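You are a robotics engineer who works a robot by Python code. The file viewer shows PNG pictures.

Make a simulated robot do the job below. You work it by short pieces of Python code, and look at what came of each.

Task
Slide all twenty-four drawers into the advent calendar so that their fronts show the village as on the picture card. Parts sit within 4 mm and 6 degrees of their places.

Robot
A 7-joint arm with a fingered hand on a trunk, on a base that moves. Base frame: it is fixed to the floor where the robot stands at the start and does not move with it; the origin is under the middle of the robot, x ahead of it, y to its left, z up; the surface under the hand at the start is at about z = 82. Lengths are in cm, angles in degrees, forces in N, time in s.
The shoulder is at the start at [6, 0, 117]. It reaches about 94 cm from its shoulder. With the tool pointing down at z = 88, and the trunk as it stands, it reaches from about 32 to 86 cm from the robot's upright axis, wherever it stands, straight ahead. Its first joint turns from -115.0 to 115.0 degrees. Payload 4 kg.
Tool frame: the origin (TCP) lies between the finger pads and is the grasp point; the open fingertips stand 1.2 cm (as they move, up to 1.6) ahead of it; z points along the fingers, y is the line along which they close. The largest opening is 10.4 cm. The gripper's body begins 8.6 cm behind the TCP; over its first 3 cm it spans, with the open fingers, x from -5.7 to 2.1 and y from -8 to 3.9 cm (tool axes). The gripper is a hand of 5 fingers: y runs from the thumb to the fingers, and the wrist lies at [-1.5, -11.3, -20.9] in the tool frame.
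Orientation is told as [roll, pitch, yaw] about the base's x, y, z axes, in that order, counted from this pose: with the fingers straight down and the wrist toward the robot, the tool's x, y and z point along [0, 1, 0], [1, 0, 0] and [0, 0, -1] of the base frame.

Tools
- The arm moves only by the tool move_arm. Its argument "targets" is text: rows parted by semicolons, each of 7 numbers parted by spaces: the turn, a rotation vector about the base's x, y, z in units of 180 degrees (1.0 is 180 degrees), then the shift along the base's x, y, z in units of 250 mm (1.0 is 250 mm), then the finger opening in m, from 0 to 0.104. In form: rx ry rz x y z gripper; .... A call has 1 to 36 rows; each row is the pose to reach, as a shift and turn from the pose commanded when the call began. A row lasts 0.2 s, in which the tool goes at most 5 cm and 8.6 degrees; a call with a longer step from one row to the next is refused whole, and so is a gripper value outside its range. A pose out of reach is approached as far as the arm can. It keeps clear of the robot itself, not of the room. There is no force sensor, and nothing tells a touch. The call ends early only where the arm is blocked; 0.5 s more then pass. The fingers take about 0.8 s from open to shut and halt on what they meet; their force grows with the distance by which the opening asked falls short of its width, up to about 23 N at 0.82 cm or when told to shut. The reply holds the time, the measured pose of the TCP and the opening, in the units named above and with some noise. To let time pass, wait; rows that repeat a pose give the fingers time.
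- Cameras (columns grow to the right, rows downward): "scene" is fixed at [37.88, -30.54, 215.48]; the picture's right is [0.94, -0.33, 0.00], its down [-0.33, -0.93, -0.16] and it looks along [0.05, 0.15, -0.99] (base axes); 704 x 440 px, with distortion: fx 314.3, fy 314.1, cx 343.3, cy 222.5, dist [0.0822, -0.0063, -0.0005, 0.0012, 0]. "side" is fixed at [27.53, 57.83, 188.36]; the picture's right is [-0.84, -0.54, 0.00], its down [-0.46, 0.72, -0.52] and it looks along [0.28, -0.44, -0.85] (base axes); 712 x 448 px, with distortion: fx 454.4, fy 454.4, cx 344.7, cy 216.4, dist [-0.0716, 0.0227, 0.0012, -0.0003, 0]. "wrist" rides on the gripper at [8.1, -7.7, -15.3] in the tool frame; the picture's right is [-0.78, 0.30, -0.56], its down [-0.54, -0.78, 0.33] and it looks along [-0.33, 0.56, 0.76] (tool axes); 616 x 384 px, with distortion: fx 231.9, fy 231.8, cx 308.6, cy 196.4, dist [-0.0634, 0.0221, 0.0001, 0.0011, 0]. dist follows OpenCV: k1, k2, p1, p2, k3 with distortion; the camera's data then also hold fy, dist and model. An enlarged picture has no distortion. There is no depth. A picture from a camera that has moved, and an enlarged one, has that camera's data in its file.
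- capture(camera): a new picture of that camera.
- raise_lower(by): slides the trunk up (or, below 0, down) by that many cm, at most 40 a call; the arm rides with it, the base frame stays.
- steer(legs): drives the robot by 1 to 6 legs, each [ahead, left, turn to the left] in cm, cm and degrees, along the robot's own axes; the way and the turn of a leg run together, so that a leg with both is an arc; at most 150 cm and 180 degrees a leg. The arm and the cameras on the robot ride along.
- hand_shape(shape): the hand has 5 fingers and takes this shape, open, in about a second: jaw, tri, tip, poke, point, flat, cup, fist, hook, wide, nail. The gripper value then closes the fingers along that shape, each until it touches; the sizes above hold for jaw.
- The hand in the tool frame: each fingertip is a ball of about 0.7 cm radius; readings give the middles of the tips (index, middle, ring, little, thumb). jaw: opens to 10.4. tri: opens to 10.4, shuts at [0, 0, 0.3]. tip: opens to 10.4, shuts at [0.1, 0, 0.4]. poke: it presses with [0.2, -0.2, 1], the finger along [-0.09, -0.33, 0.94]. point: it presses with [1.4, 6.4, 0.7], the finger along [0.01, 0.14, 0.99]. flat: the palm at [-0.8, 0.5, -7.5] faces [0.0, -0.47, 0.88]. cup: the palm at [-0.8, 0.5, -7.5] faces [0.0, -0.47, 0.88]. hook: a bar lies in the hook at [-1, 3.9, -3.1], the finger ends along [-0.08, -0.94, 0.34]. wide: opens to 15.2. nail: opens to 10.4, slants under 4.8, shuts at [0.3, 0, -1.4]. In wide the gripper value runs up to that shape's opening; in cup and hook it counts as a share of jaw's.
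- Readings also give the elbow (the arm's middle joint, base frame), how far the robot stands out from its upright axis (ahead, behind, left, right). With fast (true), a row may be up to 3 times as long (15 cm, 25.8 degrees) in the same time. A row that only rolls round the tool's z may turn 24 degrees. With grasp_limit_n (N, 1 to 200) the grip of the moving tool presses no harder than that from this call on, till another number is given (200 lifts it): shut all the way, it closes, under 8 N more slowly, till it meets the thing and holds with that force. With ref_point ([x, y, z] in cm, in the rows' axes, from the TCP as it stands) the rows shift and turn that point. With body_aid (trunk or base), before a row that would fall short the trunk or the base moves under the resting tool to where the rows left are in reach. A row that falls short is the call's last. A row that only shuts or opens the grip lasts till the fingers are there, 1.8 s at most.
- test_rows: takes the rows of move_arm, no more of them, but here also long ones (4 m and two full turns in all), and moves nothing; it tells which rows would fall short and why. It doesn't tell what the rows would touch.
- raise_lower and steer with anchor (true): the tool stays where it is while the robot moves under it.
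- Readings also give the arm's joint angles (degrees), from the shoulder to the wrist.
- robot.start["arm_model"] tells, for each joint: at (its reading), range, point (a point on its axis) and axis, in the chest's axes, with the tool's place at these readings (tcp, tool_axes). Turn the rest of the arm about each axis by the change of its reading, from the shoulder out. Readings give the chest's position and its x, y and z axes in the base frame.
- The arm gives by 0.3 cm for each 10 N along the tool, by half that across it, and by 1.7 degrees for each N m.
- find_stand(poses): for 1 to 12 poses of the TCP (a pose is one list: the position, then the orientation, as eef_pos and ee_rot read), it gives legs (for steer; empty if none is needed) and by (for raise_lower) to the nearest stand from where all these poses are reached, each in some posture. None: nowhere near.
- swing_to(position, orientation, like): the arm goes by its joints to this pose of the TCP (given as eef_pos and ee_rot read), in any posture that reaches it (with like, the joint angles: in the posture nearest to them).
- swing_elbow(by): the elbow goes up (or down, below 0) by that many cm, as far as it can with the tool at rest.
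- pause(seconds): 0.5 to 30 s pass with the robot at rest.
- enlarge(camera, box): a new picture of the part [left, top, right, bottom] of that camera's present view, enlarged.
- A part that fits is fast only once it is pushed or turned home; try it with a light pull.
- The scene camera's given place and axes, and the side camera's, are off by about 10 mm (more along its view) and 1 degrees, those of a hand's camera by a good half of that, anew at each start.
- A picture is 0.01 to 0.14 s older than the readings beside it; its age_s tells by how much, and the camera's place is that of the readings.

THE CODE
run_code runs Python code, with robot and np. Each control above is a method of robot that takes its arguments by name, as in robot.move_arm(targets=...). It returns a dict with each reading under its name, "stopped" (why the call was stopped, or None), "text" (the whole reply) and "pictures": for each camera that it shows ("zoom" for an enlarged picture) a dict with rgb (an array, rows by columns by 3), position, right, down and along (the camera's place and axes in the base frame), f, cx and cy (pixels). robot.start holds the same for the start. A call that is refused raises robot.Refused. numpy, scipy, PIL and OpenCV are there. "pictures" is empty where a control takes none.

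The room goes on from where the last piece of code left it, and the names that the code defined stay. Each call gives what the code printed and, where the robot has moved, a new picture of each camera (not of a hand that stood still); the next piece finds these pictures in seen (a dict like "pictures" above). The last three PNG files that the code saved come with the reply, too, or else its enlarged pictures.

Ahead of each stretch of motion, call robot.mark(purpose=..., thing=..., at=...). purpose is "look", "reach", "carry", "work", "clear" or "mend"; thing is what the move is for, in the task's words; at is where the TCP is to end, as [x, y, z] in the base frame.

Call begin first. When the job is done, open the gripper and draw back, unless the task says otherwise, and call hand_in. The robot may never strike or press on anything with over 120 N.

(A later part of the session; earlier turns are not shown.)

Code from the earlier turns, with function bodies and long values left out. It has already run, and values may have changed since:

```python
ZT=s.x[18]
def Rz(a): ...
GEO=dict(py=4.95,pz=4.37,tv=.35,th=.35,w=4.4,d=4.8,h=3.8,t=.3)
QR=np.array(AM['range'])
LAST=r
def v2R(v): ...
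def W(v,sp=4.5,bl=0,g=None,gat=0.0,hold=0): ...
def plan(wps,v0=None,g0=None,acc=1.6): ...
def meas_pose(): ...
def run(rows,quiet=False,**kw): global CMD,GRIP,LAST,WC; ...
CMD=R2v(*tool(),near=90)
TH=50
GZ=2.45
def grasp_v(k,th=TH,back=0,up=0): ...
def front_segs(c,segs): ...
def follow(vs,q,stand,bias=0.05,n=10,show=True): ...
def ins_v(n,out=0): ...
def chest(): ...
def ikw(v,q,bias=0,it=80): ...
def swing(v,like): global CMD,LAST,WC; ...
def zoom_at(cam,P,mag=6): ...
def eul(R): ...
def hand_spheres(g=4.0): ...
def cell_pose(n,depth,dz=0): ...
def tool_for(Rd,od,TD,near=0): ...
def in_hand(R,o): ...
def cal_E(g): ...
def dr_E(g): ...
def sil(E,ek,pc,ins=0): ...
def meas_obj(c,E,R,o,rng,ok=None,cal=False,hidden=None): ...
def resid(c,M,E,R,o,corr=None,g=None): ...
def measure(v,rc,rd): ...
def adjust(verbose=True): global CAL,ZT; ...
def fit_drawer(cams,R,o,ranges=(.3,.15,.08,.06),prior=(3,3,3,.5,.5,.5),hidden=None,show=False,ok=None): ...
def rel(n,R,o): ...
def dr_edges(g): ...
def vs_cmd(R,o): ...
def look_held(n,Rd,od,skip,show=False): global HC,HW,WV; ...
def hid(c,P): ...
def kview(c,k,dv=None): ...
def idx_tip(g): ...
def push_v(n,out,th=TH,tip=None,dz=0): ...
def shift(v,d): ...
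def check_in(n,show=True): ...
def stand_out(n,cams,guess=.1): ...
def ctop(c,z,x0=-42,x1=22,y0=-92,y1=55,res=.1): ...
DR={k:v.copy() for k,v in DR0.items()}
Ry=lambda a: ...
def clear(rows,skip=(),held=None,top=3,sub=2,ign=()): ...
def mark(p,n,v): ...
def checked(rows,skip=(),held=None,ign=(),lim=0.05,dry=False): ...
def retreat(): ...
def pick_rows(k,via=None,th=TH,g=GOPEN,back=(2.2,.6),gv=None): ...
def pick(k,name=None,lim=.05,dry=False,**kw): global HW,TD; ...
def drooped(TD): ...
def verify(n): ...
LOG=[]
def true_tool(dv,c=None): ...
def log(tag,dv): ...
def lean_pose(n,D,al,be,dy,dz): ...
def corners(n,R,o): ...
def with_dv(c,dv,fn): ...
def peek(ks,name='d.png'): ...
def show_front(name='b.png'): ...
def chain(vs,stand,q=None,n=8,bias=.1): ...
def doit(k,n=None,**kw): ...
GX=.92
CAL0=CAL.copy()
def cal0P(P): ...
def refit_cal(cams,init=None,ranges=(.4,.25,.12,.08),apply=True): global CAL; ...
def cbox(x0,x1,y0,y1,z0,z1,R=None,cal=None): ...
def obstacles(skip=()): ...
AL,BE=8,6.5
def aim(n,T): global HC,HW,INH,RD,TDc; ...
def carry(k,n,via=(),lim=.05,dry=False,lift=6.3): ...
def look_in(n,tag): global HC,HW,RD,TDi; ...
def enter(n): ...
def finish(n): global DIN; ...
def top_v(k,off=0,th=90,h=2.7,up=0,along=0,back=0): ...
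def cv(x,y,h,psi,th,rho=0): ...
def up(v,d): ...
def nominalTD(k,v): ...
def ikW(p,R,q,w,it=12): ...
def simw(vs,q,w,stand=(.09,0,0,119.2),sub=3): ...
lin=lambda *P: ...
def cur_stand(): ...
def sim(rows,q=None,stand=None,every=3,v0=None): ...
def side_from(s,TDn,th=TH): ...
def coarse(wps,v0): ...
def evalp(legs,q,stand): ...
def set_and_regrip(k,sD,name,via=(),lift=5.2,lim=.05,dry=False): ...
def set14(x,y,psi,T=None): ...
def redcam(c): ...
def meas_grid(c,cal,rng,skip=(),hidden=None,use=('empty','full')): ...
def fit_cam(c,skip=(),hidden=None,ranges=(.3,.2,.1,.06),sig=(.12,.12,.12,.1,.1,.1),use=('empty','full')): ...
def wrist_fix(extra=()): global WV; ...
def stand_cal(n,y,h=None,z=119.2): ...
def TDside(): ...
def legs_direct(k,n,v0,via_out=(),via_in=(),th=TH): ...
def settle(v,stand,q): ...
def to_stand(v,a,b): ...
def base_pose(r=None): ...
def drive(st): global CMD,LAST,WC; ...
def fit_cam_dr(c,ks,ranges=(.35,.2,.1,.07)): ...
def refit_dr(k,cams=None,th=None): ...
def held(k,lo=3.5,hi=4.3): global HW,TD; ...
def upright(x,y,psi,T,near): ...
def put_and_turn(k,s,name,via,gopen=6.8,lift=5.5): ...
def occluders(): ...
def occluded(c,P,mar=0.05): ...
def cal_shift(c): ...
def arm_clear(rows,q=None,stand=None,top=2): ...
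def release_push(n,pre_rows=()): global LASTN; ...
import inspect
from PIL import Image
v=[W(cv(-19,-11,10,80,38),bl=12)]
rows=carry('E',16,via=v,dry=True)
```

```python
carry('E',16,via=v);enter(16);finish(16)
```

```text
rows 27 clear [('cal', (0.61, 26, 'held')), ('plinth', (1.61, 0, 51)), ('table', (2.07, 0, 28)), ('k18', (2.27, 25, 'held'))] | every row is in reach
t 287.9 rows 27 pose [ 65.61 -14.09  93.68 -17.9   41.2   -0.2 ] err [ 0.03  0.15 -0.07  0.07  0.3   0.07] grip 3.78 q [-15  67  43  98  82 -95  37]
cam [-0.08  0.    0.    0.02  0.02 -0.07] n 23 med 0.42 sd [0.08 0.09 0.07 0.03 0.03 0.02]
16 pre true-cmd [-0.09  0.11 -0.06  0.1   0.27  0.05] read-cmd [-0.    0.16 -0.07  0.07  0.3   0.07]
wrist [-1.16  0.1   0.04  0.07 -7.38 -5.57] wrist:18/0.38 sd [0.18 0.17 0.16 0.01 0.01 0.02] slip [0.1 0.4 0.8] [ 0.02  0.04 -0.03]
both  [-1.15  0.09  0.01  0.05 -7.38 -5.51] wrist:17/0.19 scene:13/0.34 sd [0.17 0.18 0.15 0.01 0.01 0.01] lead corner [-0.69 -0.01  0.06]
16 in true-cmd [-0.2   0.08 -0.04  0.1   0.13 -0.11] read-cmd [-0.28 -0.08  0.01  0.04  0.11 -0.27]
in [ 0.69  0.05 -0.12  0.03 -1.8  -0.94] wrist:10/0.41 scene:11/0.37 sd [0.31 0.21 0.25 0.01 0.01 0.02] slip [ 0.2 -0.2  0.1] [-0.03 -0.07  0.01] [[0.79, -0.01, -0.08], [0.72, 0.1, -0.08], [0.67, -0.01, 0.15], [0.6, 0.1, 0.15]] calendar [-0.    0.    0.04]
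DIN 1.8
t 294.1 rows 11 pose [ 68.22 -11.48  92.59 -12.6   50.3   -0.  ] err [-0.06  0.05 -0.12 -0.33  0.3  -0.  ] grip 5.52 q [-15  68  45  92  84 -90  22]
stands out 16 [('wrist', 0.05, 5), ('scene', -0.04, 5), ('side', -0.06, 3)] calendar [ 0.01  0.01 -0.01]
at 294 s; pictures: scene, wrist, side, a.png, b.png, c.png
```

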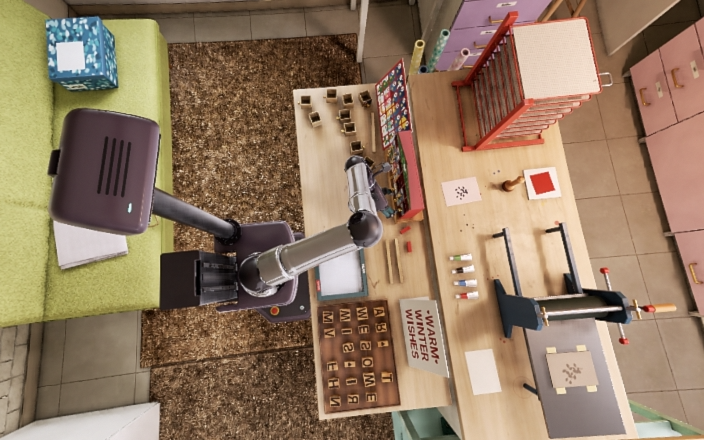

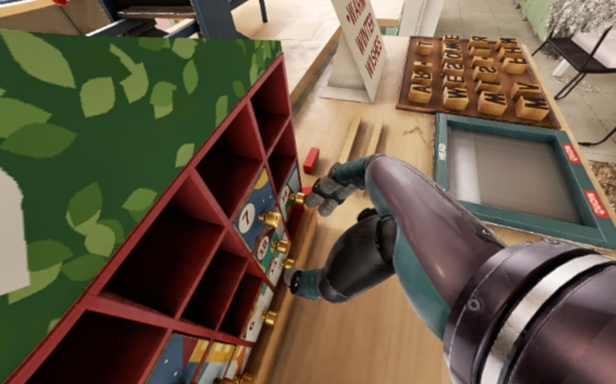

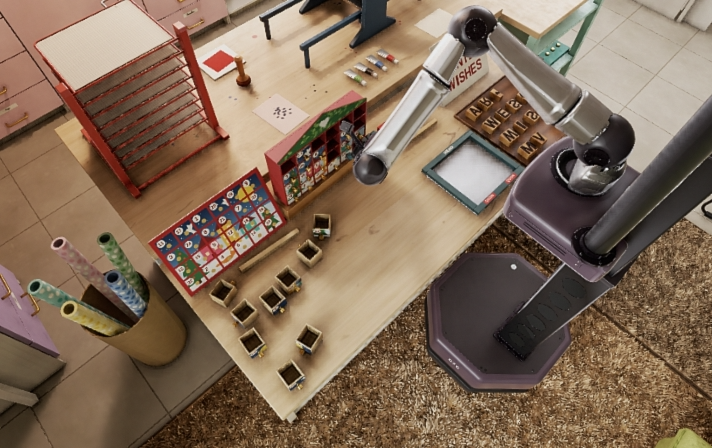

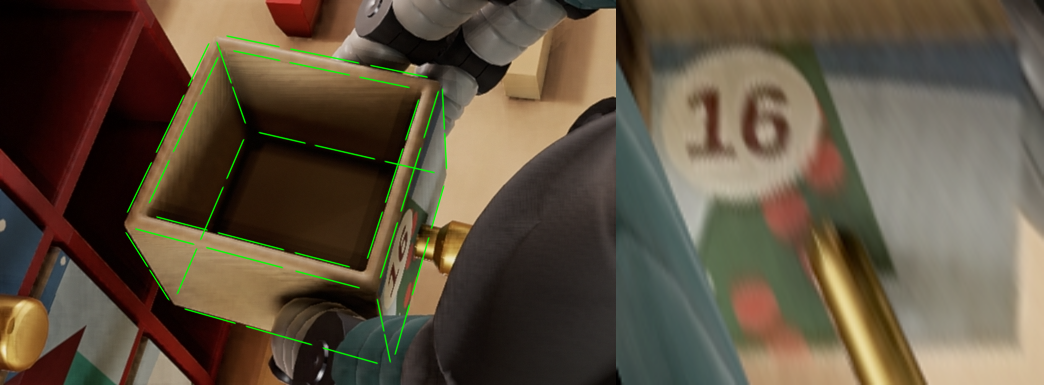

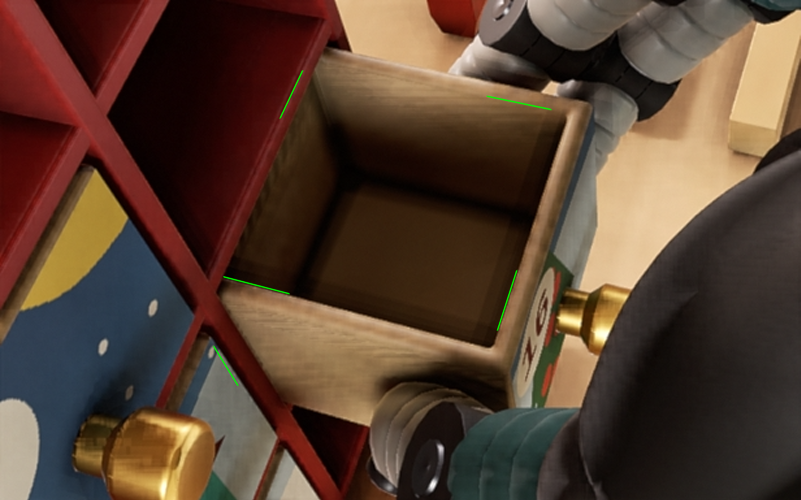

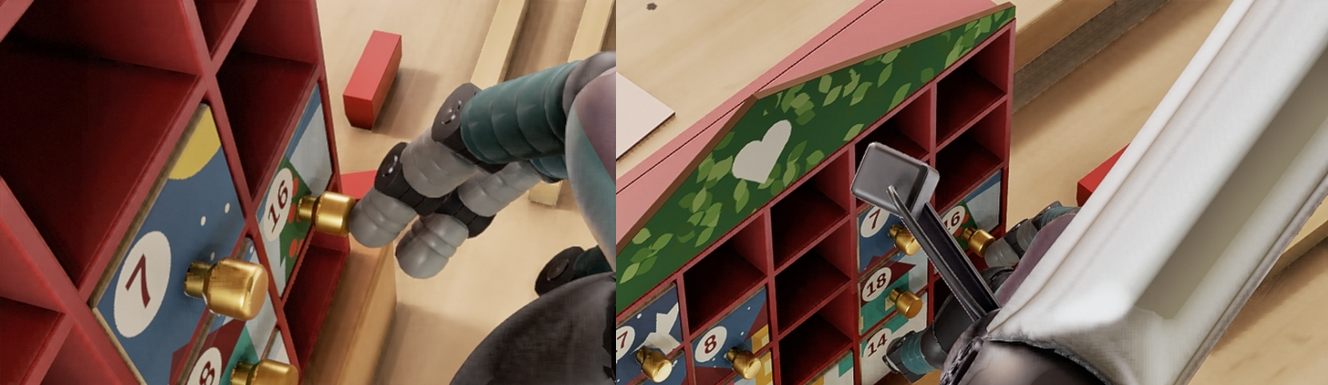

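```python
print(QR)
def c0(p): return ((np.r_[p[:2],0]-np.r_[CAL0[:2],0])@Rz(CAL0[3]))[:2]
for k in DR: print(k,c0(DR[k]).round(1),round(DR[k][2],1))
for k in DR:
    for g in(5.5,5.0):
        rows=[(grasp_v(k,TH,.6,3),g),(grasp_v(k,TH,.3,1.5),g),(grasp_v(k),g),(grasp_v(k),3.9)]
        print(k,g,clear(rows,[k],top=4,ign=['table']))
```

```text
[[-112.  112.]
 [ -18.  155.]
 [-147.  147.]
 [   2.  152.]
 [-164.  164.]
 [-115.  115.]
 [-172.  172.]]
B [-14.4  40.7] -99.3
19 [-21.4  43.7] -18.8
20 [-32.9  41.9] -17.9
9 [-29.6  33.5] -88.4
1 [-16.4  33.7] -12.3
12 [-14.9  27.5] -11.3
10 [-8.8 11. ] -59.0
21 [-6.6 41.4] 93.4
23 [-12.9  18.9] 171.0
B 5.5 [('19', (-0.88, 2, 33)), ('21', (0.19, 1, 2)), ('19kn', (3.41, 1, 34)), ('1', (4.46, 2, 15))]
B 5.0 [('19', (-0.88, 2, 33)), ('21', (0.43, 1, 2)), ('19kn', (3.51, 3, 33)), ('1', (4.46, 2, 15))]
19 5.5 [('20', (-0.45, 3, 62)), ('9', (2.31, 1, 34)), ('20kn', (4.19, 3, 64)), ('9kn', (4.24, 3, 35))]
19 5.0 [('20', (-0.45, 3, 62)), ('9', (2.43, 1, 34)), ('20kn', (4.19, 3, 64)), ('9kn', (4.24, 3, 35))]
20 5.5 [('9', (2.35, 1, 18)), ('9kn', (2.67, 3, 15)), ('19kn', (8.09, 3, 0)), ('19', (9.26, 2, 15))]
20 5.0 [('9', (2.5, 1, 18)), ('9kn', (2.67, 3, 15)), ('19kn', (8.09, 3, 0)), ('19', (9.26, 2, 15))]
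9 5.5 [('20', (-0.85, 3, 61)), ('20kn', (1.73, 3, 61)), ('19', (3.69, 1, 6)), ('19kn', (5.58, 3, 8))]
9 5.0 [('20', (-0.85, 3, 61)), ('20kn', (1.73, 3, 61)), ('19', (3.82, 1, 6)), ('19kn', (5.58, 3, 8))]
1 5.5 [('12', (-0.68, 1, 17)), ('9', (0.6, 3, 63)), ('12kn', (0.72, 1, 31)), ('B', (1.07, 1, 0))]
1 5.0 [('12', (-0.54, 3, 17)), ('9', (0.6, 3, 63)), ('12kn', (0.86, 3, 30)), ('B', (1.21, 1, 0))]
12 5.5 [('1', (-0.68, 1, 2)), ('23', (1.31, 1, 18)), ('1kn', (2.18, 1, 2)), ('9', (3.99, 3, 97))]
12 5.0 [('1', (-0.62, 1, 2)), ('23', (1.53, 1, 18)), ('1kn', (2.31, 3, 4)), ('9', (3.99, 3, 97))]
10 5.5 [('23', (-0.41, 3, 56)), ('stick', (2.01, 1, 0)), ('23kn', (3.08, 2, 5)), ('12', (5.02, 3, 100))]
10 5.0 [('23', (-0.41, 3, 56)), ('stick', (2.21, 1, 0)), ('23kn', (3.08, 2, 5)), ('12', (5.02, 3, 100))]
21 5.5 [('card', (0.24, 1, 34)), ('stick', (1.14, 3, 59)), ('B', (1.29, 1, 2)), ('1', (3.7, 1, 4))]
21 5.0 [('card', (0.39, 1, 34)), ('stick', (1.14, 3, 59)), ('B', (1.51, 1, 2)), ('1', (3.92, 1, 4))]
23 5.5 [('cal', (-4.3, 0, 114)), ('k3', (-3.32, 1, 104)), ('k13', (-2.11, 2, 102)), ('k24', (-0.66, 2, 110))]
23 5.0 [('cal', (-4.3, 0, 114)), ('k3', (-3.32, 1, 104)), ('k13', (-2.11, 2, 102)), ('k24', (-0.66, 2, 110))]
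at 294 s; pictures: none, as the robot has not moved
```

```python
def side_v(k,th=TH,gx=GX,gz=GZ,lat=0,dpsi=0,back=0,up=0):
    x,y,psi=DR[k];p=np.array([x,y,ZT-GEO['h']+gz+up])+Rz(psi)@[-GEO['d']/2+gx-back,lat,0]
    return np.r_[p,psi+dpsi,th,0]
d=(np.r_[DR['12'][:2],0]-np.r_[DR['1'][:2],0])@Rz(DR['1'][2]);print('12 in frame of 1',d.round(2))
for th in(50,42,35,30):
  for gx in(.92,.75):
    for gz in (2.45,2.7):
      for g,lat in((5.5,.25),):
        rows=[(side_v('1',th,gx,gz,lat,back=b),g) for b in(3,1.5,0)]
        print(th,gx,gz,g,lat,clear(rows,['1','9','20','19'],top=3))
print('top grasps')
for k in('23','B','12','1','21'):
    for off in(0,180,90,-90):
        g=5.5 if off in(0,180) else 6.2;h=2.7 if off in(0,180) else 3.
        rows=[(top_v(k,off,h=h,up=u),g) for u in(3,1.5,0)]
        print(k,off,round(DR[k][2]+off),clear(rows,[k],top=3,ign=['table']))
```

```text
12 in frame of 1 [ 1.35 -6.22  0.  ]
50 0.92 2.45 5.5 0.25 [('12', (-0.64, 2, 18)), ('12kn', (0.41, 2, 31)), ('B', (0.82, 2, 0))]
50 0.92 2.7 5.5 0.25 [('12', (-0.64, 2, 18)), ('12kn', (0.53, 2, 31)), ('B', (0.82, 2, 0))]
50 0.75 2.45 5.5 0.25 [('12', (-0.5, 2, 17)), ('12kn', (0.44, 2, 31)), ('table', (0.85, 2, 29))]
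50 0.75 2.7 5.5 0.25 [('12', (-0.5, 2, 17)), ('12kn', (0.56, 2, 31)), ('B', (0.97, 2, 0))]
42 0.92 2.45 5.5 0.25 [('12', (-0.5, 2, 17)), ('12kn', (0.36, 2, 31)), ('table', (0.79, 0, 29))]
42 0.92 2.7 5.5 0.25 [('12', (-0.5, 2, 17)), ('12kn', (0.46, 2, 31)), ('B', (0.79, 2, 0))]
42 0.75 2.45 5.5 0.25 [('12', (-0.49, 2, 17)), ('12kn', (0.38, 2, 31)), ('table', (0.79, 0, 29))]
42 0.75 2.7 5.5 0.25 [('12', (-0.49, 2, 17)), ('12kn', (0.48, 2, 31)), ('B', (0.95, 2, 0))]
35 0.92 2.45 5.5 0.25 [('12', (-0.5, 2, 17)), ('12kn', (0.33, 2, 31)), ('table', (0.62, 2, 60))]
35 0.92 2.7 5.5 0.25 [('12', (-0.5, 2, 17)), ('12kn', (0.4, 2, 31)), ('B', (0.77, 2, 0))]
35 0.75 2.45 5.5 0.25 [('12', (-0.45, 2, 17)), ('12kn', (0.35, 2, 31)), ('table', (0.62, 2, 60))]
35 0.75 2.7 5.5 0.25 [('12', (-0.45, 2, 17)), ('12kn', (0.42, 2, 31)), ('table', (0.87, 2, 60))]
30 0.92 2.45 5.5 0.25 [('12', (-0.49, 2, 17)), ('table', (0.11, 0, 60)), ('12kn', (0.32, 2, 31))]
30 0.92 2.7 5.5 0.25 [('12', (-0.49, 2, 17)), ('table', (0.36, 0, 60)), ('12kn', (0.37, 2, 31))]
30 0.75 2.45 5.5 0.25 [('12', (-0.4, 2, 17)), ('table', (0.11, 0, 60)), ('12kn', (0.33, 2, 31))]
30 0.75 2.7 5.5 0.25 [('12', (-0.4, 2, 17)), ('table', (0.36, 0, 60)), ('12kn', (0.38, 2, 31))]
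top grasps
23 0 171 [('12', (0.47, 2, 33)), ('10kn', (1.28, 2, 0)), ('10', (2.1, 2, 4))]
23 180 351 [('10kn', (0.7, 2, 17)), ('10', (1.1, 2, 20)), ('12', (1.46, 2, 4))]
23 90 261 [('cal', (1.15, 0, 115)), ('gable', (1.15, 0, 115)), ('k17', (1.47, 2, 115))]
23 -90 81 [('stick', (2.29, 2, 31)), ('10', (2.6, 2, 48)), ('10kn', (3.98, 2, 48))]
B 0 -99 [('19', (-0.67, 2, 31)), ('21', (0.53, 2, 2)), ('1', (2.85, 2, 20))]
B 180 81 [('21', (-0.14, 2, 33)), ('19', (0.13, 2, 2)), ('1', (2.64, 2, 47))]
B 90 -9 [('1', (-0.8, 2, 31)), ('19', (3.15, 2, 46)), ('1kn', (3.72, 2, 31))]
B -90 -189 [('1', (-0.54, 2, 2)), ('19', (2.25, 2, 18)), ('21', (2.45, 2, 48))]
12 0 -11 [('1', (-0.9, 2, 2)), ('23', (0.6, 2, 33)), ('1kn', (3.49, 2, 1))]
12 180 169 [('1', (-0.8, 2, 18)), ('23', (1.52, 2, 4)), ('1kn', (2.57, 2, 18))]
12 90 79 [('1', (3.17, 2, 2)), ('23', (3.28, 2, 60)), ('stick', (4.23, 2, 31))]
12 -90 -101 [('1', (1.72, 2, 48)), ('1kn', (4.18, 2, 29)), ('gable', (4.67, 0, 115))]
1 0 -12 [('12', (-0.8, 2, 18)), ('B', (-0.55, 2, 2)), ('12kn', (0.88, 2, 31))]
1 180 168 [('12', (-0.9, 2, 2)), ('B', (-0.8, 2, 31)), ('12kn', (1.61, 2, 1))]
1 90 78 [('12', (1.7, 2, 48)), ('B', (3.02, 2, 18)), ('21', (4.26, 2, 20))]
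1 -90 -102 [('B', (2.71, 2, 47)), ('12', (3.06, 2, 2)), ('19', (4.14, 2, 60))]
21 0 93 [('B', (0.68, 2, 2)), ('card', (1.18, 2, 31)), ('Bkn', (4.0, 2, 2))]
21 180 273 [('B', (-0.3, 2, 33)), ('card', (1.69, 2, 115)), ('Bkn', (2.96, 2, 31))]
21 90 183 [('stick', (2.82, 2, 0)), ('B', (3.35, 1, 16)), ('card', (4.23, 2, 0))]
21 -90 3 [('stick', (2.37, 2, 31)), ('B', (3.1, 2, 60)), ('card', (3.49, 2, 16))]
at 294 s; pictures: none, as the robot has not moved
```

```python
import time
NUM={'10':10,'12':12,'1':1,'9':9,'20':20,'19':19,'B':11,'21':21}
qn=np.array(LAST['joint angles'],float)
def eval_stand(st,ks):
    out={}
    for k in ks:
        n=NUM[k];v0=push_v(20,0);q0=settle(v0,st,np.array([-15,68,45,92,84,-90,22.]))
        r=evalp(legs_direct(k,n,v0),q0,st);out[k]=(round(r[0]),round(r[1],1),round(r[2]),round(r[3]),int(r[4][2][5]))
    return out
t=time.time()
for n_ in(15,10,5):
    for y in(0,10,18):
        print(n_,y,eval_stand(stand_cal(n_,y),list(NUM)))
print(time.time()-t)
```

```text
15 0 {'10': (254, np.float64(0.0), 15, 14, -61), '12': (252, np.float64(0.0), 17, 9, -71), '1': (292, np.float64(0.0), 13, 9, -77), '9': (412, np.float64(0.0), 7, 10, -58), '20': (400, np.float64(0.0), 4, 9, -70), '19': (406, np.float64(0.0), 5, 9, -64), 'B': (1203, np.float64(3.0), 0, 106, -54), '21': (286, np.float64(0.0), 19, 9, -82)}
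15 10 {'10': (259, np.float64(0.0), 21, 15, -53), '12': (266, np.float64(0.0), 17, 8, -61), '1': (305, np.float64(0.0), 17, 9, -65), '9': (407, np.float64(0.0), 15, 11, -44), '20': (416, np.float64(0.0), 9, 10, -57), '19': (404, np.float64(0.0), 10, 10, -51), 'B': (471, np.float64(3.0), 0, 21, -54), '21': (288, np.float64(0.0), 14, 9, -71)}
15 18 {'10': (262, np.float64(0.0), 21, 15, -45), '12': (280, np.float64(0.0), 12, 8, -54), '1': (320, np.float64(0.0), 13, 10, -55), '9': (413, np.float64(0.0), 17, 10, -34), '20': (444, np.float64(0.0), 6, 10, -47), '19': (416, np.float64(0.0), 11, 10, -40), 'B': (410, np.float64(0.0), 3, 12, -66), '21': (297, np.float64(0.0), 14, 8, -60)}
10 0 {'10': (252, np.float64(0.0), 14, 12, -58), '12': (238, np.float64(0.0), 19, 9, -69), '1': (276, np.float64(0.0), 15, 9, -75), '9': (407, np.float64(0.0), 2, 10, -58), '20': (377, np.float64(0.0), 5, 9, -69), '19': (390, np.float64(0.0), 7, 10, -63), 'B': (1188, np.float64(3.0), 0, 139, -48), '21': (287, np.float64(0.0), 26, 9, -80)}
10 10 {'10': (253, np.float64(0.0), 20, 14, -49), '12': (247, np.float64(0.0), 23, 9, -59), '1': (283, np.float64(0.0), 19, 10, -64), '9': (392, np.float64(0.0), 12, 11, -45), '20': (388, np.float64(0.0), 10, 10, -57), '19': (380, np.float64(0.0), 11, 10, -51), 'B': (1148, np.float64(3.0), 0, 100, -45), '21': (290, np.float64(0.0), 22, 9, -69)}
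10 18 {'10': (255, np.float64(0.0), 26, 14, -42), '12': (256, np.float64(0.0), 20, 9, -52), '1': (292, np.float64(0.0), 21, 10, -55), '9': (394, np.float64(0.0), 17, 11, -34), '20': (410, np.float64(0.0), 12, 11, -47), '19': (386, np.float64(0.0), 14, 11, -41), 'B': (433, np.float64(0.0), 1, 13, -51), '21': (301, np.float64(0.0), 23, 9, -59)}
5 0 {'10': (255, np.float64(0.0), 12, 11, -56), '12': (227, np.float64(0.0), 21, 9, -67), '1': (264, np.float64(0.0), 17, 9, -74), '9': (414, np.float64(0.0), 0, 11, -46), '20': (357, np.float64(0.0), 6, 9, -68), '19': (378, np.float64(0.0), 8, 10, -63), 'B': (866, np.float64(3.0), 0, 54, -45), '21': (292, np.float64(0.0), 30, 9, -78)}
5 10 {'10': (251, np.float64(0.0), 19, 12, -47), '12': (231, np.float64(0.0), 26, 9, -58), '1': (265, np.float64(0.0), 22, 10, -63), '9': (382, np.float64(0.0), 7, 11, -45), '20': (363, np.float64(0.0), 10, 10, -57), '19': (360, np.float64(0.0), 12, 11, -51), 'B': (1146, np.float64(3.0), 0, 107, -37), '21': (295, np.float64(0.0), 31, 9, -68)}
5 18 {'10': (253, np.float64(0.0), 25, 13, -39), '12': (239, np.float64(0.0), 28, 10, -50), '1': (271, np.float64(0.0), 25, 10, -54), '9': (378, np.float64(0.0), 13, 13, -35), '20': (380, np.float64(0.0), 13, 11, -47), '19': (362, np.float64(0.0), 16, 12, -41), 'B': (967, np.float64(3.0), 0, 75, -32), '21': (304, np.float64(0.0), 31, 9, -59)}
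7.309107303619385
at 294 s; pictures: none, as the robot has not moved
```

```python
def gxf(th): return .49+.9*np.sin(np.radians(th))-.4*np.cos(np.radians(th))
def gzf(th): return 2.45+max(0,th-50)/40*.35
def sv(k,th,**kw): return side_v(k,th,gxf(th),gzf(th),**kw)
for k,n,skip in(('23',23,[]),('B',11,['19','20']),('21',21,[])):
    for th in(50,60,65,70,75,80,85):
        g=sv(k,th);T=nominalTD(k,g)
        rows=[(sv(k,th,back=b,up=u),5.5) for b,u in((.6*(90-th)/40,3),(0,0))]+[(up(g,u),3.9) for u in(0,3,6)]
        ins=[(tool_for(*lean_pose(n,*x),T),3.9) for x in((-.6,AL,BE,.25,.3),(.34,AL,BE,-.16,-.24),(.95,1.5,1,-.06,-.12),(1.65,1,0,0,0))];ins.append((ins[-1][0],5.5))
        print(k,th,round(gxf(th),2),clear(rows,[k]+skip,top=3,ign=['table']),'| ins',clear(ins,list(DR),top=3))
```

```text
23 50 0.92 [('cal', (-4.3, 0, 114)), ('k3', (-3.48, 2, 104)), ('gable', (-2.25, 4, 109))] | ins [('k7', (0.36, 3, 0)), ('cal', (0.84, 4, 16)), ('k18', (3.89, 1, 0))]
23 60 1.07 [('cal', (-4.3, 0, 114)), ('gable', (-4.24, 3, 112)), ('gable2', (-4.13, 4, 113))] | ins [('k7', (0.33, 4, 0)), ('cal', (0.69, 4, 16)), ('gable', (3.39, 4, 25))]
23 65 1.14 [('gable', (-3.72, 0, 114)), ('cal', (-3.53, 0, 114)), ('gable2', (-3.35, 3, 113))] | ins [('k7', (0.32, 3, 0)), ('cal', (0.63, 4, 16)), ('gable', (2.89, 3, 26))]
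23 70 1.2 [('k17', (-2.13, 2, 113)), ('gable', (-1.95, 0, 114)), ('gable2', (-1.94, 0, 114))] | ins [('k7', (0.32, 4, 0)), ('cal', (0.58, 4, 16)), ('gable', (2.38, 4, 26))]
23 75 1.26 [('k17', (-0.45, 2, 113)), ('gable2', (-0.12, 0, 114)), ('gable', (-0.1, 0, 114))] | ins [('k7', (0.32, 3, 0)), ('cal', (0.54, 3, 16)), ('gable', (1.87, 4, 27))]
23 80 1.31 [('12', (1.23, 0, 31)), ('k17', (1.29, 1, 112)), ('10kn', (1.5, 2, 1))] | ins [('k7', (0.33, 3, 0)), ('cal', (0.52, 4, 16)), ('gable', (1.18, 3, 66))]
23 85 1.35 [('12', (1.23, 0, 31)), ('10kn', (1.53, 2, 1)), ('10', (1.76, 0, 1))] | ins [('k7', (0.35, 4, 0)), ('gable', (0.46, 3, 66)), ('cal', (0.5, 3, 16))]
B 50 0.92 [('21', (0.55, 0, 1)), ('1', (4.46, 2, 15)), ('21kn', (5.39, 0, 0))] | ins [('k17', (0.57, 3, 16)), ('cal', (0.6, 3, 16)), ('gable', (1.32, 3, 17))]
B 60 1.07 [('21', (0.6, 0, 1)), ('1', (4.28, 2, 15)), ('21kn', (5.3, 0, 0))] | ins [('cal', (0.42, 3, 16)), ('k17', (0.52, 3, 16)), ('gable', (1.08, 4, 18))]
B 65 1.14 [('21', (0.64, 0, 1)), ('1', (4.21, 2, 15)), ('21kn', (5.25, 0, 0))] | ins [('cal', (0.35, 3, 16)), ('k17', (0.49, 3, 16)), ('gable', (0.93, 3, 18))]
B 70 1.2 [('21', (0.69, 0, 1)), ('1', (4.15, 2, 15)), ('21kn', (5.22, 0, 0))] | ins [('cal', (0.29, 4, 16)), ('k17', (0.47, 4, 16)), ('gable', (0.8, 3, 18))]
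B 75 1.26 [('21', (0.74, 0, 1)), ('1', (4.1, 1, 15)), ('21kn', (5.19, 0, 0))] | ins [('cal', (0.24, 3, 16)), ('k17', (0.44, 3, 16)), ('gable', (0.69, 4, 18))]
B 80 1.31 [('21', (0.78, 0, 1)), ('1', (4.07, 2, 15)), ('21kn', (5.16, 2, 2))] | ins [('cal', (0.21, 4, 16)), ('k17', (0.42, 4, 16)), ('gable', (0.48, 4, 20))]
B 85 1.35 [('21', (0.83, 0, 1)), ('1', (4.0, 1, 17)), ('21kn', (5.09, 1, 2))] | ins [('cal', (0.19, 4, 16)), ('gable', (0.28, 4, 20)), ('k17', (0.4, 4, 16))]
21 50 0.92 [('card', (0.4, 1, 33)), ('stick', (1.14, 2, 59)), ('B', (1.54, 0, 1))] | ins [('k8', (0.36, 3, 0)), ('k7', (0.57, 3, 16)), ('cal', (0.6, 3, 16))]
21 60 1.07 [('card', (0.74, 2, 33)), ('B', (1.47, 0, 2)), ('stick', (2.23, 2, 59))] | ins [('k8', (0.33, 4, 0)), ('cal', (0.42, 3, 16)), ('k7', (0.52, 3, 16))]
21 65 1.14 [('card', (0.9, 2, 33)), ('B', (1.44, 0, 2)), ('stick', (2.79, 2, 59))] | ins [('k8', (0.32, 3, 0)), ('cal', (0.35, 3, 16)), ('k7', (0.49, 3, 16))]
21 70 1.2 [('card', (1.06, 2, 33)), ('B', (1.44, 0, 2)), ('stick', (3.35, 2, 59))] | ins [('cal', (0.29, 4, 16)), ('k8', (0.32, 4, 0)), ('k7', (0.47, 4, 16))]
21 75 1.26 [('card', (1.21, 1, 33)), ('B', (1.44, 0, 2)), ('stick', (3.91, 2, 59))] | ins [('cal', (0.24, 3, 16)), ('k8', (0.32, 3, 0)), ('k7', (0.44, 3, 16))]
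21 80 1.31 [('card', (1.36, 2, 33)), ('B', (1.43, 0, 1)), ('1', (4.23, 0, 2))] | ins [('cal', (0.21, 4, 16)), ('k8', (0.33, 3, 0)), ('k7', (0.42, 4, 16))]
21 85 1.35 [('B', (1.42, 0, 1)), ('card', (1.49, 2, 30)), ('1', (4.3, 0, 2))] | ins [('cal', (0.19, 4, 16)), ('k8', (0.35, 4, 0)), ('k7', (0.4, 4, 16))]
at 294 s; pictures: none, as the robot has not moved
```

```python
def legs_g(k,n,v0,th,via_out=(),via_in=(),lift=6.3):
    g=sv(k,th);T=nominalTD(k,g);r=shift(v0,[-4.5,0,0]);r[2]=max(r[2],90.3);f=(90-th)/40
    a=[W(r,bl=2.5)]+list(via_out)+[W(sv(k,th,back=2.2*f,up=7.5),bl=3.5),W(g)]
    b=[W(up(g,lift),bl=2)]+list(via_in)+[W(tool_for(*lean_pose(n,-4,AL,BE,.25,1.2),T),bl=3),W(tool_for(*lean_pose(n,-.6,AL,BE,.25,.3),T))]
    c=[W(tool_for(*cell_pose(n,2),T)),W(push_v(n,4)),W(push_v(n,0))]
    return [(a,v0),(b,g),(c,b[-1]['v'])]
for st_ in((15,-32),(15,0),(15,18),(11,18),(5,18)):
    st=stand_cal(*st_);v0=push_v(20,0);q0=settle(v0,st,np.array([-15,68,45,92,84,-90,22.]))
    for k,n,th in(('23',23,80),('B',11,50),('B',11,60),('B',11,70),('21',21,60)):
        r=evalp(legs_g(k,n,v0,th),q0,st);print(st_,k,th,np.round(r[:4],1),[e.astype(int).tolist() for e in r[4]])
```

```text
(15, -32) 23 80 [1336.     3.     0.   103.7] [[16, 83, 65, 79, 102, -31, -172], [3, 77, 75, 87, 86, -112, 0], [-3, 77, 67, 94, 70, -108, 16]]
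(15, -32) B 50 [736.5   3.    0.  125.6] [[-59, 102, 139, 13, 55, -89, 74], [-69, 70, -17, 46, 143, -89, 1], [-65, 74, -14, 35, 144, -90, -12]]
(15, -32) B 60 [882.5   3.    0.  124.2] [[-63, 98, 147, 3, 48, -84, 67], [-49, 72, 34, 42, 107, -105, 1], [-52, 76, 32, 35, 103, -101, -5]]
(15, -32) B 70 [1089.9    3.     0.   178.2] [[-59, 99, 146, 5, 56, -82, 63], [-65, 72, -22, 35, 161, -96, -21], [-69, 76, -26, 35, 156, -88, -15]]
(15, -32) 21 60 [387.7   0.    2.2  20.7] [[-56, 103, 71, 4, 96, -31, -120], [-24, 65, 47, 80, 96, -98, 18], [-27, 68, 45, 77, 91, -95, 15]]
(15, 0) 23 80 [522.    0.   14.6  18.1] [[30, 80, 57, 96, -36, 39, -64], [9, 35, 10, 112, 108, -46, -21], [0, 39, 4, 123, 65, -44, 32]]
(15, 0) B 50 [1206.5    3.     0.   106.2] [[-41, 100, 73, 22, 116, -115, 72], [-50, 39, -12, 113, 113, -57, 25], [-47, 39, -9, 107, 116, -54, 11]]
(15, 0) B 60 [961.7   3.    0.  109.4] [[-41, 101, 81, 18, 111, -115, 66], [-34, 36, 5, 109, 115, -63, 12], [-36, 39, 4, 107, 109, -60, 14]]
(15, 0) B 70 [620.4   3.    0.   55.4] [[-44, 101, 82, 8, 113, -115, 56], [-15, 38, 25, 104, 115, -72, 1], [-22, 41, 22, 107, 101, -69, 17]]
(15, 0) 21 60 [282.4   0.   21.3  13.1] [[-4, 74, 41, 95, 20, -23, -24], [21, 48, 45, 121, 77, -76, 20], [18, 51, 44, 120, 71, -75, 22]]
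(15, 18) 23 80 [730.5   0.   18.2  21.2] [[59, 91, 69, 96, -52, 62, -72], [-18, 57, -59, 103, 49, 17, 43], [24, 41, -2, 116, 32, -31, 41]]
(15, 18) B 50 [409.6   0.    3.5  11.6] [[-23, 89, 44, 51, 138, -107, 70], [21, 39, 39, 128, 71, -71, 31], [20, 39, 41, 123, 75, -66, 17]]
(15, 18) B 60 [394.1   0.   10.8  13.7] [[-17, 85, 45, 59, 140, -99, 66], [27, 38, 46, 124, 81, -69, 14], [23, 41, 45, 123, 74, -69, 17]]
(15, 18) B 70 [381.9   0.   16.6  14.5] [[-12, 81, 46, 66, 143, -91, 60], [31, 39, 51, 118, 91, -70, -3], [25, 42, 47, 123, 73, -70, 16]]
(15, 18) 21 60 [290.2   0.   15.9  16.3] [[23, 71, 40, 109, -15, -17, -7], [42, 42, 32, 122, 59, -53, 15], [39, 45, 32, 123, 51, -54, 19]]
(11, 18) 23 80 [700.8   0.   24.9  21.8] [[52, 89, 66, 87, -45, 62, -77], [-18, 63, -62, 96, 48, 23, 48], [19, 44, -5, 109, 39, -27, 37]]
(11, 18) B 50 [420.1   0.    0.3  10. ] [[-27, 91, 36, 39, 143, -111, 61], [11, 38, 27, 121, 74, -63, 29], [11, 38, 28, 116, 79, -58, 14]]
(11, 18) B 60 [397.    0.    6.2  13.5] [[-19, 88, 45, 48, 138, -104, 60], [25, 41, 44, 117, 81, -68, 9], [22, 44, 43, 116, 75, -67, 12]]
(11, 18) B 70 [382.    0.   12.4  14.3] [[-13, 84, 46, 56, 141, -97, 56], [29, 42, 49, 111, 91, -71, -7], [24, 45, 45, 116, 74, -69, 11]]
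(11, 18) 21 60 [290.1   0.   22.9  16.6] [[23, 73, 42, 102, -11, -11, -13], [39, 45, 32, 115, 63, -53, 10], [37, 47, 32, 115, 55, -52, 14]]
(5, 18) 23 80 [661.3   0.   35.5  20.5] [[42, 85, 59, 72, -32, 64, -86], [-17, 70, -65, 83, 46, 31, 56], [10, 50, -14, 98, 51, -19, 32]]
(5, 18) B 50 [966.8   3.    0.   75.3] [[-52, 97, -95, 11, 164, -115, 26], [-30, 42, -25, 110, 92, -34, 25], [-28, 42, -21, 104, 102, -32, 5]]
(5, 18) B 60 [444.4   0.    0.1  15.7] [[-28, 94, 26, 23, 152, -112, 44], [3, 39, 15, 105, 93, -53, 3], [0, 41, 14, 104, 86, -50, 7]]
(5, 18) B 70 [398.5   0.    4.3  14.2] [[-18, 91, 47, 35, 138, -106, 46], [25, 48, 46, 98, 91, -72, -14], [21, 49, 42, 104, 75, -67, 4]]
(5, 18) 21 60 [292.9   0.   33.9  16.7] [[22, 76, 44, 90, -1, -2, -23], [36, 50, 33, 103, 68, -53, 1], [33, 52, 32, 103, 60, -51, 6]]
at 294 s; pictures: none, as the robot has not moved
```

```python
for l in LOG: print(l[0],'true-cmd',l[2][:3].round(2),'true-read',(l[2]-l[3])[:5].round(2))
for st_ in((15,4),(15,8),(15,12),(15,15),(12,6),(12,12)):
    st=stand_cal(*st_);v0=push_v(20,0);q0=settle(v0,st,np.array([-15,68,45,92,84,-90,22.]))
    for k,n,th in(('23',23,80),('B',11,65),('9',9,50),('20',20,50)):
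        r=evalp(legs_g(k,n,v0,th),q0,st);print(st_,k,th,np.round(r[:4],1),[e.astype(int).tolist() for e in r[4]])
```

```text
17 caught true-cmd [-0.24 -0.01 -0.16] true-read [-0.11  0.06 -0.01  0.1   0.12]
17 in true-cmd [-0.02 -0.04 -0.11] true-read [-0.04 -0.06  0.02  0.09  0.11]
6 pre true-cmd [0.15 0.21 0.09] true-read [-0.12 -0.01  0.    0.04 -0.04]
6 in true-cmd [0.12 0.11 0.09] true-read [ 0.02  0.04 -0.07  0.03  0.07]
2 pre true-cmd [-0.11 -0.11  0.  ] true-read [-0.04  0.01  0.07  0.08  0.1 ]
2 in true-cmd [-0.12 -0.02 -0.02] true-read [-0.12 -0.04  0.05  0.08  0.11]
15 pre true-cmd [0.11 0.04 0.07] true-read [-0.03 -0.06 -0.02  0.11  0.02]
15 in true-cmd [-0.05  0.04  0.14] true-read [ 0.02 -0.01 -0.05  0.02  0.09]
5 pre true-cmd [ 0.02  0.09 -0.09] true-read [-0.01 -0.06 -0.07  0.02 -0.01]
5 in true-cmd [ 0.01  0.01 -0.02] true-read [-0.08 -0.03 -0.1   0.01  0.12]
22 pre true-cmd [-0.04 -0.11 -0.04] true-read [-0.1   0.02 -0.02  0.09  0.12]
22 in true-cmd [-0.09 -0.09 -0.  ] true-read [-0.01 -0.03 -0.03  0.04  0.04]
13 pre true-cmd [-0.13 -0.1  -0.03] true-read [-0.06 -0.05  0.07  0.22  0.06]
13 in true-cmd [-0.07 -0.01 -0.  ] true-read [-0.01 -0.03  0.05  0.14  0.07]
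24 pre true-cmd [0.06 0.05 0.1 ] true-read [ 0.   -0.12 -0.07  0.11  0.03]
24 in true-cmd [-0.1   0.07 -0.05] true-read [-0.08 -0.01 -0.01  0.11 -0.05]
14 pre true-cmd [ 0.11 -0.11 -0.24] true-read [ 0.01 -0.08  0.02  0.06  0.09]
14 in true-cmd [-0.14 -0.14 -0.07] true-read [-0.06 -0.08  0.11  0.08  0.07]
18 pre true-cmd [ 0.18 -0.03 -0.03] true-read [-0.05  0.04  0.03  0.07  0.05]
18 in true-cmd [-0.03 -0.04  0.04] true-read [-0.01 -0.05  0.   -0.02  0.1 ]
14 pre true-cmd [ 0.15 -0.08  0.01] true-read [ 0.02  0.09 -0.04 -0.04  0.01]
14 in true-cmd [-0.15  0.01 -0.01] true-read [-0.11 -0.04  0.02  0.   -0.05]
standR true-cmd [0.12 0.12 0.05] true-read [ 0.14  0.12 -0.03  0.06 -0.  ]
7 pre true-cmd [ 0.02 -0.14 -0.03] true-read [-0.01  0.08 -0.14  0.02  0.08]
7 in true-cmd [-0.03 -0.04  0.  ] true-read [ 0.01  0.09  0.03 -0.02  0.01]
8 pre true-cmd [-0.04  0.18 -0.08] true-read [-0.04  0.08 -0.04  0.07 -0.03]
8 in true-cmd [-0.18  0.1  -0.1 ] true-read [-0.04  0.08  0.02  0.2  -0.01]
3 pre true-cmd [-0.14  0.08 -0.26] true-read [ 0.01 -0.01 -0.06  0.12  0.15]
3 in true-cmd [ 0.   -0.03 -0.11] true-read [-0.01 -0.01 -0.12 -0.01  0.07]
16 pre true-cmd [-0.09  0.11 -0.06] true-read [-0.09 -0.05  0.01  0.03 -0.03]
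16 in true-cmd [-0.2   0.08 -0.04] true-read [ 0.09  0.16 -0.05  0.06  0.01]
(15, 4) 23 80 [572.1   0.   13.9  22.2] [[38, 83, 61, 97, -42, 44, -63], [6, 35, 0, 111, 109, -39, -26], [-3, 39, -7, 123, 57, -37, 38]]
(15, 4) B 65 [432.9   0.    0.3  10.2] [[-39, 96, 47, 21, 145, -111, 59], [6, 43, 47, 111, 98, -81, 11], [0, 47, 44, 112, 88, -80, 19]]
(15, 4) 9 50 [407.    0.   10.7  10.4] [[-35, 87, 48, 68, 142, -98, 84], [35, 36, 32, 128, 56, -58, 29], [32, 36, 33, 124, 63, -52, 15]]
(15, 4) 20 50 [403.5   0.    6.2   9.4] [[-56, 85, 50, 80, 106, -104, 57], [23, 39, 39, 128, 69, -70, 30], [22, 39, 41, 123, 74, -65, 17]]
(15, 8) 23 80 [656.9   0.   14.1  37.3] [[45, 86, 64, 98, -47, 49, -64], [0, 36, -14, 110, 115, -30, -33], [-4, 41, -17, 122, 46, -32, 47]]
(15, 8) B 65 [404.7   0.    5.4  10.5] [[-30, 91, 50, 39, 142, -105, 63], [15, 44, 52, 115, 93, -81, 10], [10, 47, 49, 116, 83, -80, 18]]
(15, 8) 9 50 [406.2   0.   13.9  10.7] [[-30, 84, 47, 77, 140, -94, 85], [40, 36, 29, 127, 50, -53, 29], [36, 35, 29, 123, 59, -47, 15]]
(15, 8) 20 50 [411.4   0.    8.3   9.6] [[-52, 84, 50, 89, 106, -102, 62], [28, 37, 37, 129, 64, -65, 30], [26, 38, 38, 124, 70, -60, 16]]
(15, 12) 23 80 [736.2   0.   15.1  38.1] [[51, 89, 67, 97, -50, 54, -67], [-33, 68, -73, 108, 67, 28, 37], [-38, 75, -69, 120, 144, 29, -19]]
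(15, 12) B 65 [394.3   0.    9.4  11. ] [[-23, 87, 48, 50, 142, -100, 64], [21, 41, 51, 118, 90, -76, 8], [16, 45, 48, 120, 79, -76, 18]]
(15, 12) 9 50 [407.8   0.   16.8  10.7] [[-25, 82, 46, 85, 139, -91, 86], [44, 36, 27, 124, 45, -48, 30], [39, 35, 26, 121, 54, -42, 16]]
(15, 12) 20 50 [422.4   0.   10.    9.8] [[-49, 84, 50, 97, 105, -101, 67], [33, 36, 34, 129, 58, -61, 30], [31, 36, 35, 125, 65, -55, 16]]
(15, 15) 23 80 [760.    0.   16.4  29.5] [[55, 90, 68, 97, -51, 58, -69], [-26, 63, -67, 106, 61, 22, 37], [19, 41, -4, 118, 37, -33, 41]]
(15, 15) B 65 [390.2   0.   11.9  11.4] [[-19, 85, 47, 57, 142, -97, 64], [25, 39, 50, 120, 88, -73, 7], [20, 43, 47, 122, 77, -73, 17]]
(15, 15) 9 50 [410.2   0.   16.9  10.5] [[-21, 81, 46, 90, 137, -89, 86], [47, 37, 25, 122, 41, -45, 30], [41, 36, 23, 119, 50, -38, 16]]
(15, 15) 20 50 [432.7   0.    8.2   9.8] [[-46, 84, 50, 103, 104, -100, 70], [37, 36, 32, 128, 54, -57, 30], [34, 36, 32, 124, 62, -51, 16]]
(12, 6) 23 80 [622.    0.   19.1  34.5] [[38, 84, 61, 91, -39, 48, -69], [0, 39, -10, 105, 118, -35, -35], [-13, 44, -23, 117, 54, -26, 45]]
(12, 6) B 65 [473.9   0.4   0.   15.7] [[-41, 97, 25, 14, 164, -114, 51], [-13, 36, 17, 108, 109, -63, 3], [-18, 39, 15, 109, 98, -60, 14]]
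(12, 6) 9 50 [398.8   0.   10.   10.2] [[-31, 86, 47, 68, 140, -99, 81], [37, 39, 31, 122, 55, -55, 25], [33, 38, 32, 118, 64, -50, 11]]
(12, 6) 20 50 [391.1   0.    7.6   9.6] [[-51, 84, 50, 84, 104, -103, 56], [25, 40, 37, 123, 67, -67, 26], [23, 41, 39, 118, 73, -62, 12]]
(12, 12) 23 80 [713.6   0.   18.5  32.6] [[47, 87, 65, 91, -44, 55, -71], [-32, 72, -74, 102, 65, 31, 43], [-36, 73, -67, 115, 141, 24, -18]]
(12, 12) B 65 [400.7   0.    5.5  10.9] [[-25, 90, 48, 41, 140, -105, 59], [20, 43, 49, 113, 90, -76, 5], [15, 46, 46, 114, 79, -75, 14]]
(12, 12) 9 50 [397.4   0.   14.6  10.5] [[-23, 83, 46, 81, 138, -94, 82], [43, 39, 28, 119, 48, -48, 25], [38, 38, 27, 116, 58, -42, 11]]
(12, 12) 20 50 [403.9   0.   10.2   9.9] [[-45, 83, 49, 97, 103, -101, 63], [32, 39, 34, 123, 60, -60, 26], [30, 39, 35, 119, 67, -55, 12]]
at 294 s; pictures: none, as the robot has not moved
```

```python
for y_ in(-18,-14,-10,-6,-2):
    st=stand_cal(15,y_);v0=to_stand(shift(CMD,[-5,0,3]),cur_stand(),st);q0=settle(v0,st,qn)
    L=legs_g('23',23,v0,80);L[0]=(L[0][0][1:],v0)
    r=evalp(L,q0,st);print(y_,'23',np.round(r[:4],1),[e.astype(int).tolist() for e in r[4]])
    r=evalp(legs_g('10',10,push_v(23,0),50),r[4][2],st);print(y_,'10',np.round(r[:4],1),[e.astype(int).tolist() for e in r[4]])
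print(LAST['text'])
```

```text
-18 23 [417.6   0.   24.7  12. ] [[-5, 72, 40, 82, 1, 30, -74], [-2, 42, 29, 104, 113, -69, -10], [-13, 45, 22, 112, 89, -65, 24]]
-18 10 [286.8   0.    9.4  12.3] [[-41, 86, 28, 48, 129, -103, 39], [-21, 59, 11, 112, 82, -65, 49], [-20, 58, 13, 108, 84, -60, 35]]
-14 23 [425.6   0.   23.6  12.7] [[2, 73, 44, 86, -6, 30, -72], [4, 41, 29, 107, 110, -66, -11], [-6, 44, 23, 116, 84, -63, 25]]
-14 10 [275.6   0.   12.9  11.2] [[-35, 82, 29, 59, 126, -99, 42], [-15, 58, 11, 116, 75, -65, 51], [-14, 57, 13, 112, 78, -59, 37]]
-10 23 [437.7   0.   21.3  13.5] [[10, 74, 47, 90, -13, 31, -71], [9, 40, 29, 109, 107, -63, -13], [0, 43, 23, 119, 78, -60, 26]]
-10 10 [269.5   0.   16.1  12.4] [[-30, 80, 30, 67, 124, -96, 44], [-9, 58, 10, 118, 69, -64, 53], [-9, 57, 12, 114, 72, -58, 39]]
-6 23 [453.7   0.   19.7  14.3] [[17, 74, 49, 93, -19, 32, -70], [14, 39, 28, 111, 104, -60, -15], [6, 42, 22, 121, 73, -58, 26]]
-6 10 [266.7   0.   19.   13.5] [[-25, 77, 31, 75, 121, -93, 46], [-3, 57, 9, 120, 61, -63, 54], [-4, 56, 10, 116, 65, -56, 41]]
-2 23 [473.8   0.   19.2  15.2] [[24, 76, 51, 95, -24, 35, -70], [18, 38, 26, 111, 102, -56, -18], [11, 41, 20, 123, 67, -54, 27]]
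-2 10 [265.1   0.   22.2  14.7] [[-20, 75, 30, 82, 119, -89, 47], [2, 57, 7, 121, 55, -61, 56], [0, 56, 8, 118, 58, -53, 43]]
t: 294.1
eef_pos: [68.22, -11.48, 92.59]
ee_rot: [39.7, 0.0, -102.6]
gripper_width: 5.52
shape: tri
fingertips: [[0.76, 3.54, 0.45], [-0.94, 3.47, 0.39], [-2.35, -0.71, -5.47], [-3.65, -0.81, -6.14], [-0.04, -3.57, 0.32]]
joint angles: [-14.9, 68.1, 44.9, 91.6, 83.9, -89.9, 21.9]
elbow: [48.32, -22.23, 130.27]
joints allow a turn about the tool's z of: [160.0, -360.0]
trunk travel left (down, up): [-75.0, 24.0]
robot x, y, heading: [9.82, -21.32, -14.2]
stands out: [56.1, 27.6, 40.9, 27.6]
chest position: [10.1, -20.94, 118.23]
chest axes: [[0.9688, -0.2477, -0.0012], [0.2477, 0.9688, -0.0015], [0.0015, 0.0012, 1.0]]
at 294 s; pictures: none, as the robot has not moved
```

```python
vr=shift(CMD,[-7.5,0,1.2]);mark('clear',16,vr)
rows=plan([W(vr,sp=3.5)]);checked(rows,ign=['k16']);run(rows)
st=stand_cal(15,-10);vs=to_stand(CMD,base_pose(),st)
print(clear([(CMD,5.5)]+[(CMD+(vs-CMD)*t,5.5) for t in np.linspace(0,1,12)]))
mark('reach',23,vs);drive(st)
CMD[:3]=meas_pose()[:3];CMD[3]=meas_pose()[3]
dv,info=wrist_fix();print(dv.round(2),info);log('standM',dv)
```

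```text
rows 4 clear [('k18', (2.06, 0, 0)), ('cal', (2.31, 0, 16)), ('k14', (3.76, 0, 0)), ('k7', (3.89, 0, 4))] | every row is in reach
t 295.4 rows 4 pose [ 61.11  -9.86  93.94 -12.3   50.1   -0.  ] err [ 0.16  0.08  0.03 -0.03  0.1  -0.  ] grip 5.51 q [-16  65  48 103  88 -94  32]
[('k15', (6.37, 11, 16)), ('k13', (6.38, 12, 16)), ('k5', (6.57, 8, 16))]
leg [0.2, 22.8, 0.1]
t: 297.5
eef_pos: [67.2, 12.47, 93.87]
ee_rot: [39.9, 0.0, -102.4]
gripper_width: 5.51
shape: tri
fingertips: [[0.89, 3.3, 0.36], [-0.94, 3.47, 0.39], [-2.35, -0.71, -5.47], [-3.65, -0.81, -6.14], [-0.04, -3.57, 0.32]]
joint angles: [-16.4, 65.0, 48.4, 102.9, 87.6, -94.3, 31.6]
elbow: [53.72, 1.22, 131.97]
trunk travel left (down, up): [-75.0, 24.0]
robot x, y, heading: [16.02, 1.39, -14.4]
stands out: [49.0, 27.6, 40.9, 27.6]
chest position: [16.13, 1.75, 118.05]
chest axes: [[0.9683, -0.2497, -0.0015], [0.2497, 0.9683, -0.0018], [0.0019, 0.0013, 1.0]]
err [ 0.04 -0.21 -0.04 -0.03  0.1  -0.  ]
[-0.1   0.01 -0.16  0.03 -0.05  0.01] n 53 med 0.73 sd [0.07 0.07 0.08 0.04 0.03 0.04]
standM true-cmd [-0.15  0.01 -0.01  0.06  0.22 -0.04] read-cmd [ 0.   0.   0.   0.   0.1 -0. ]
at 298 s; pictures: scene, wrist, side, 1070_zoom.png, 1071_zoom.png, 1072_zoom.png
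```

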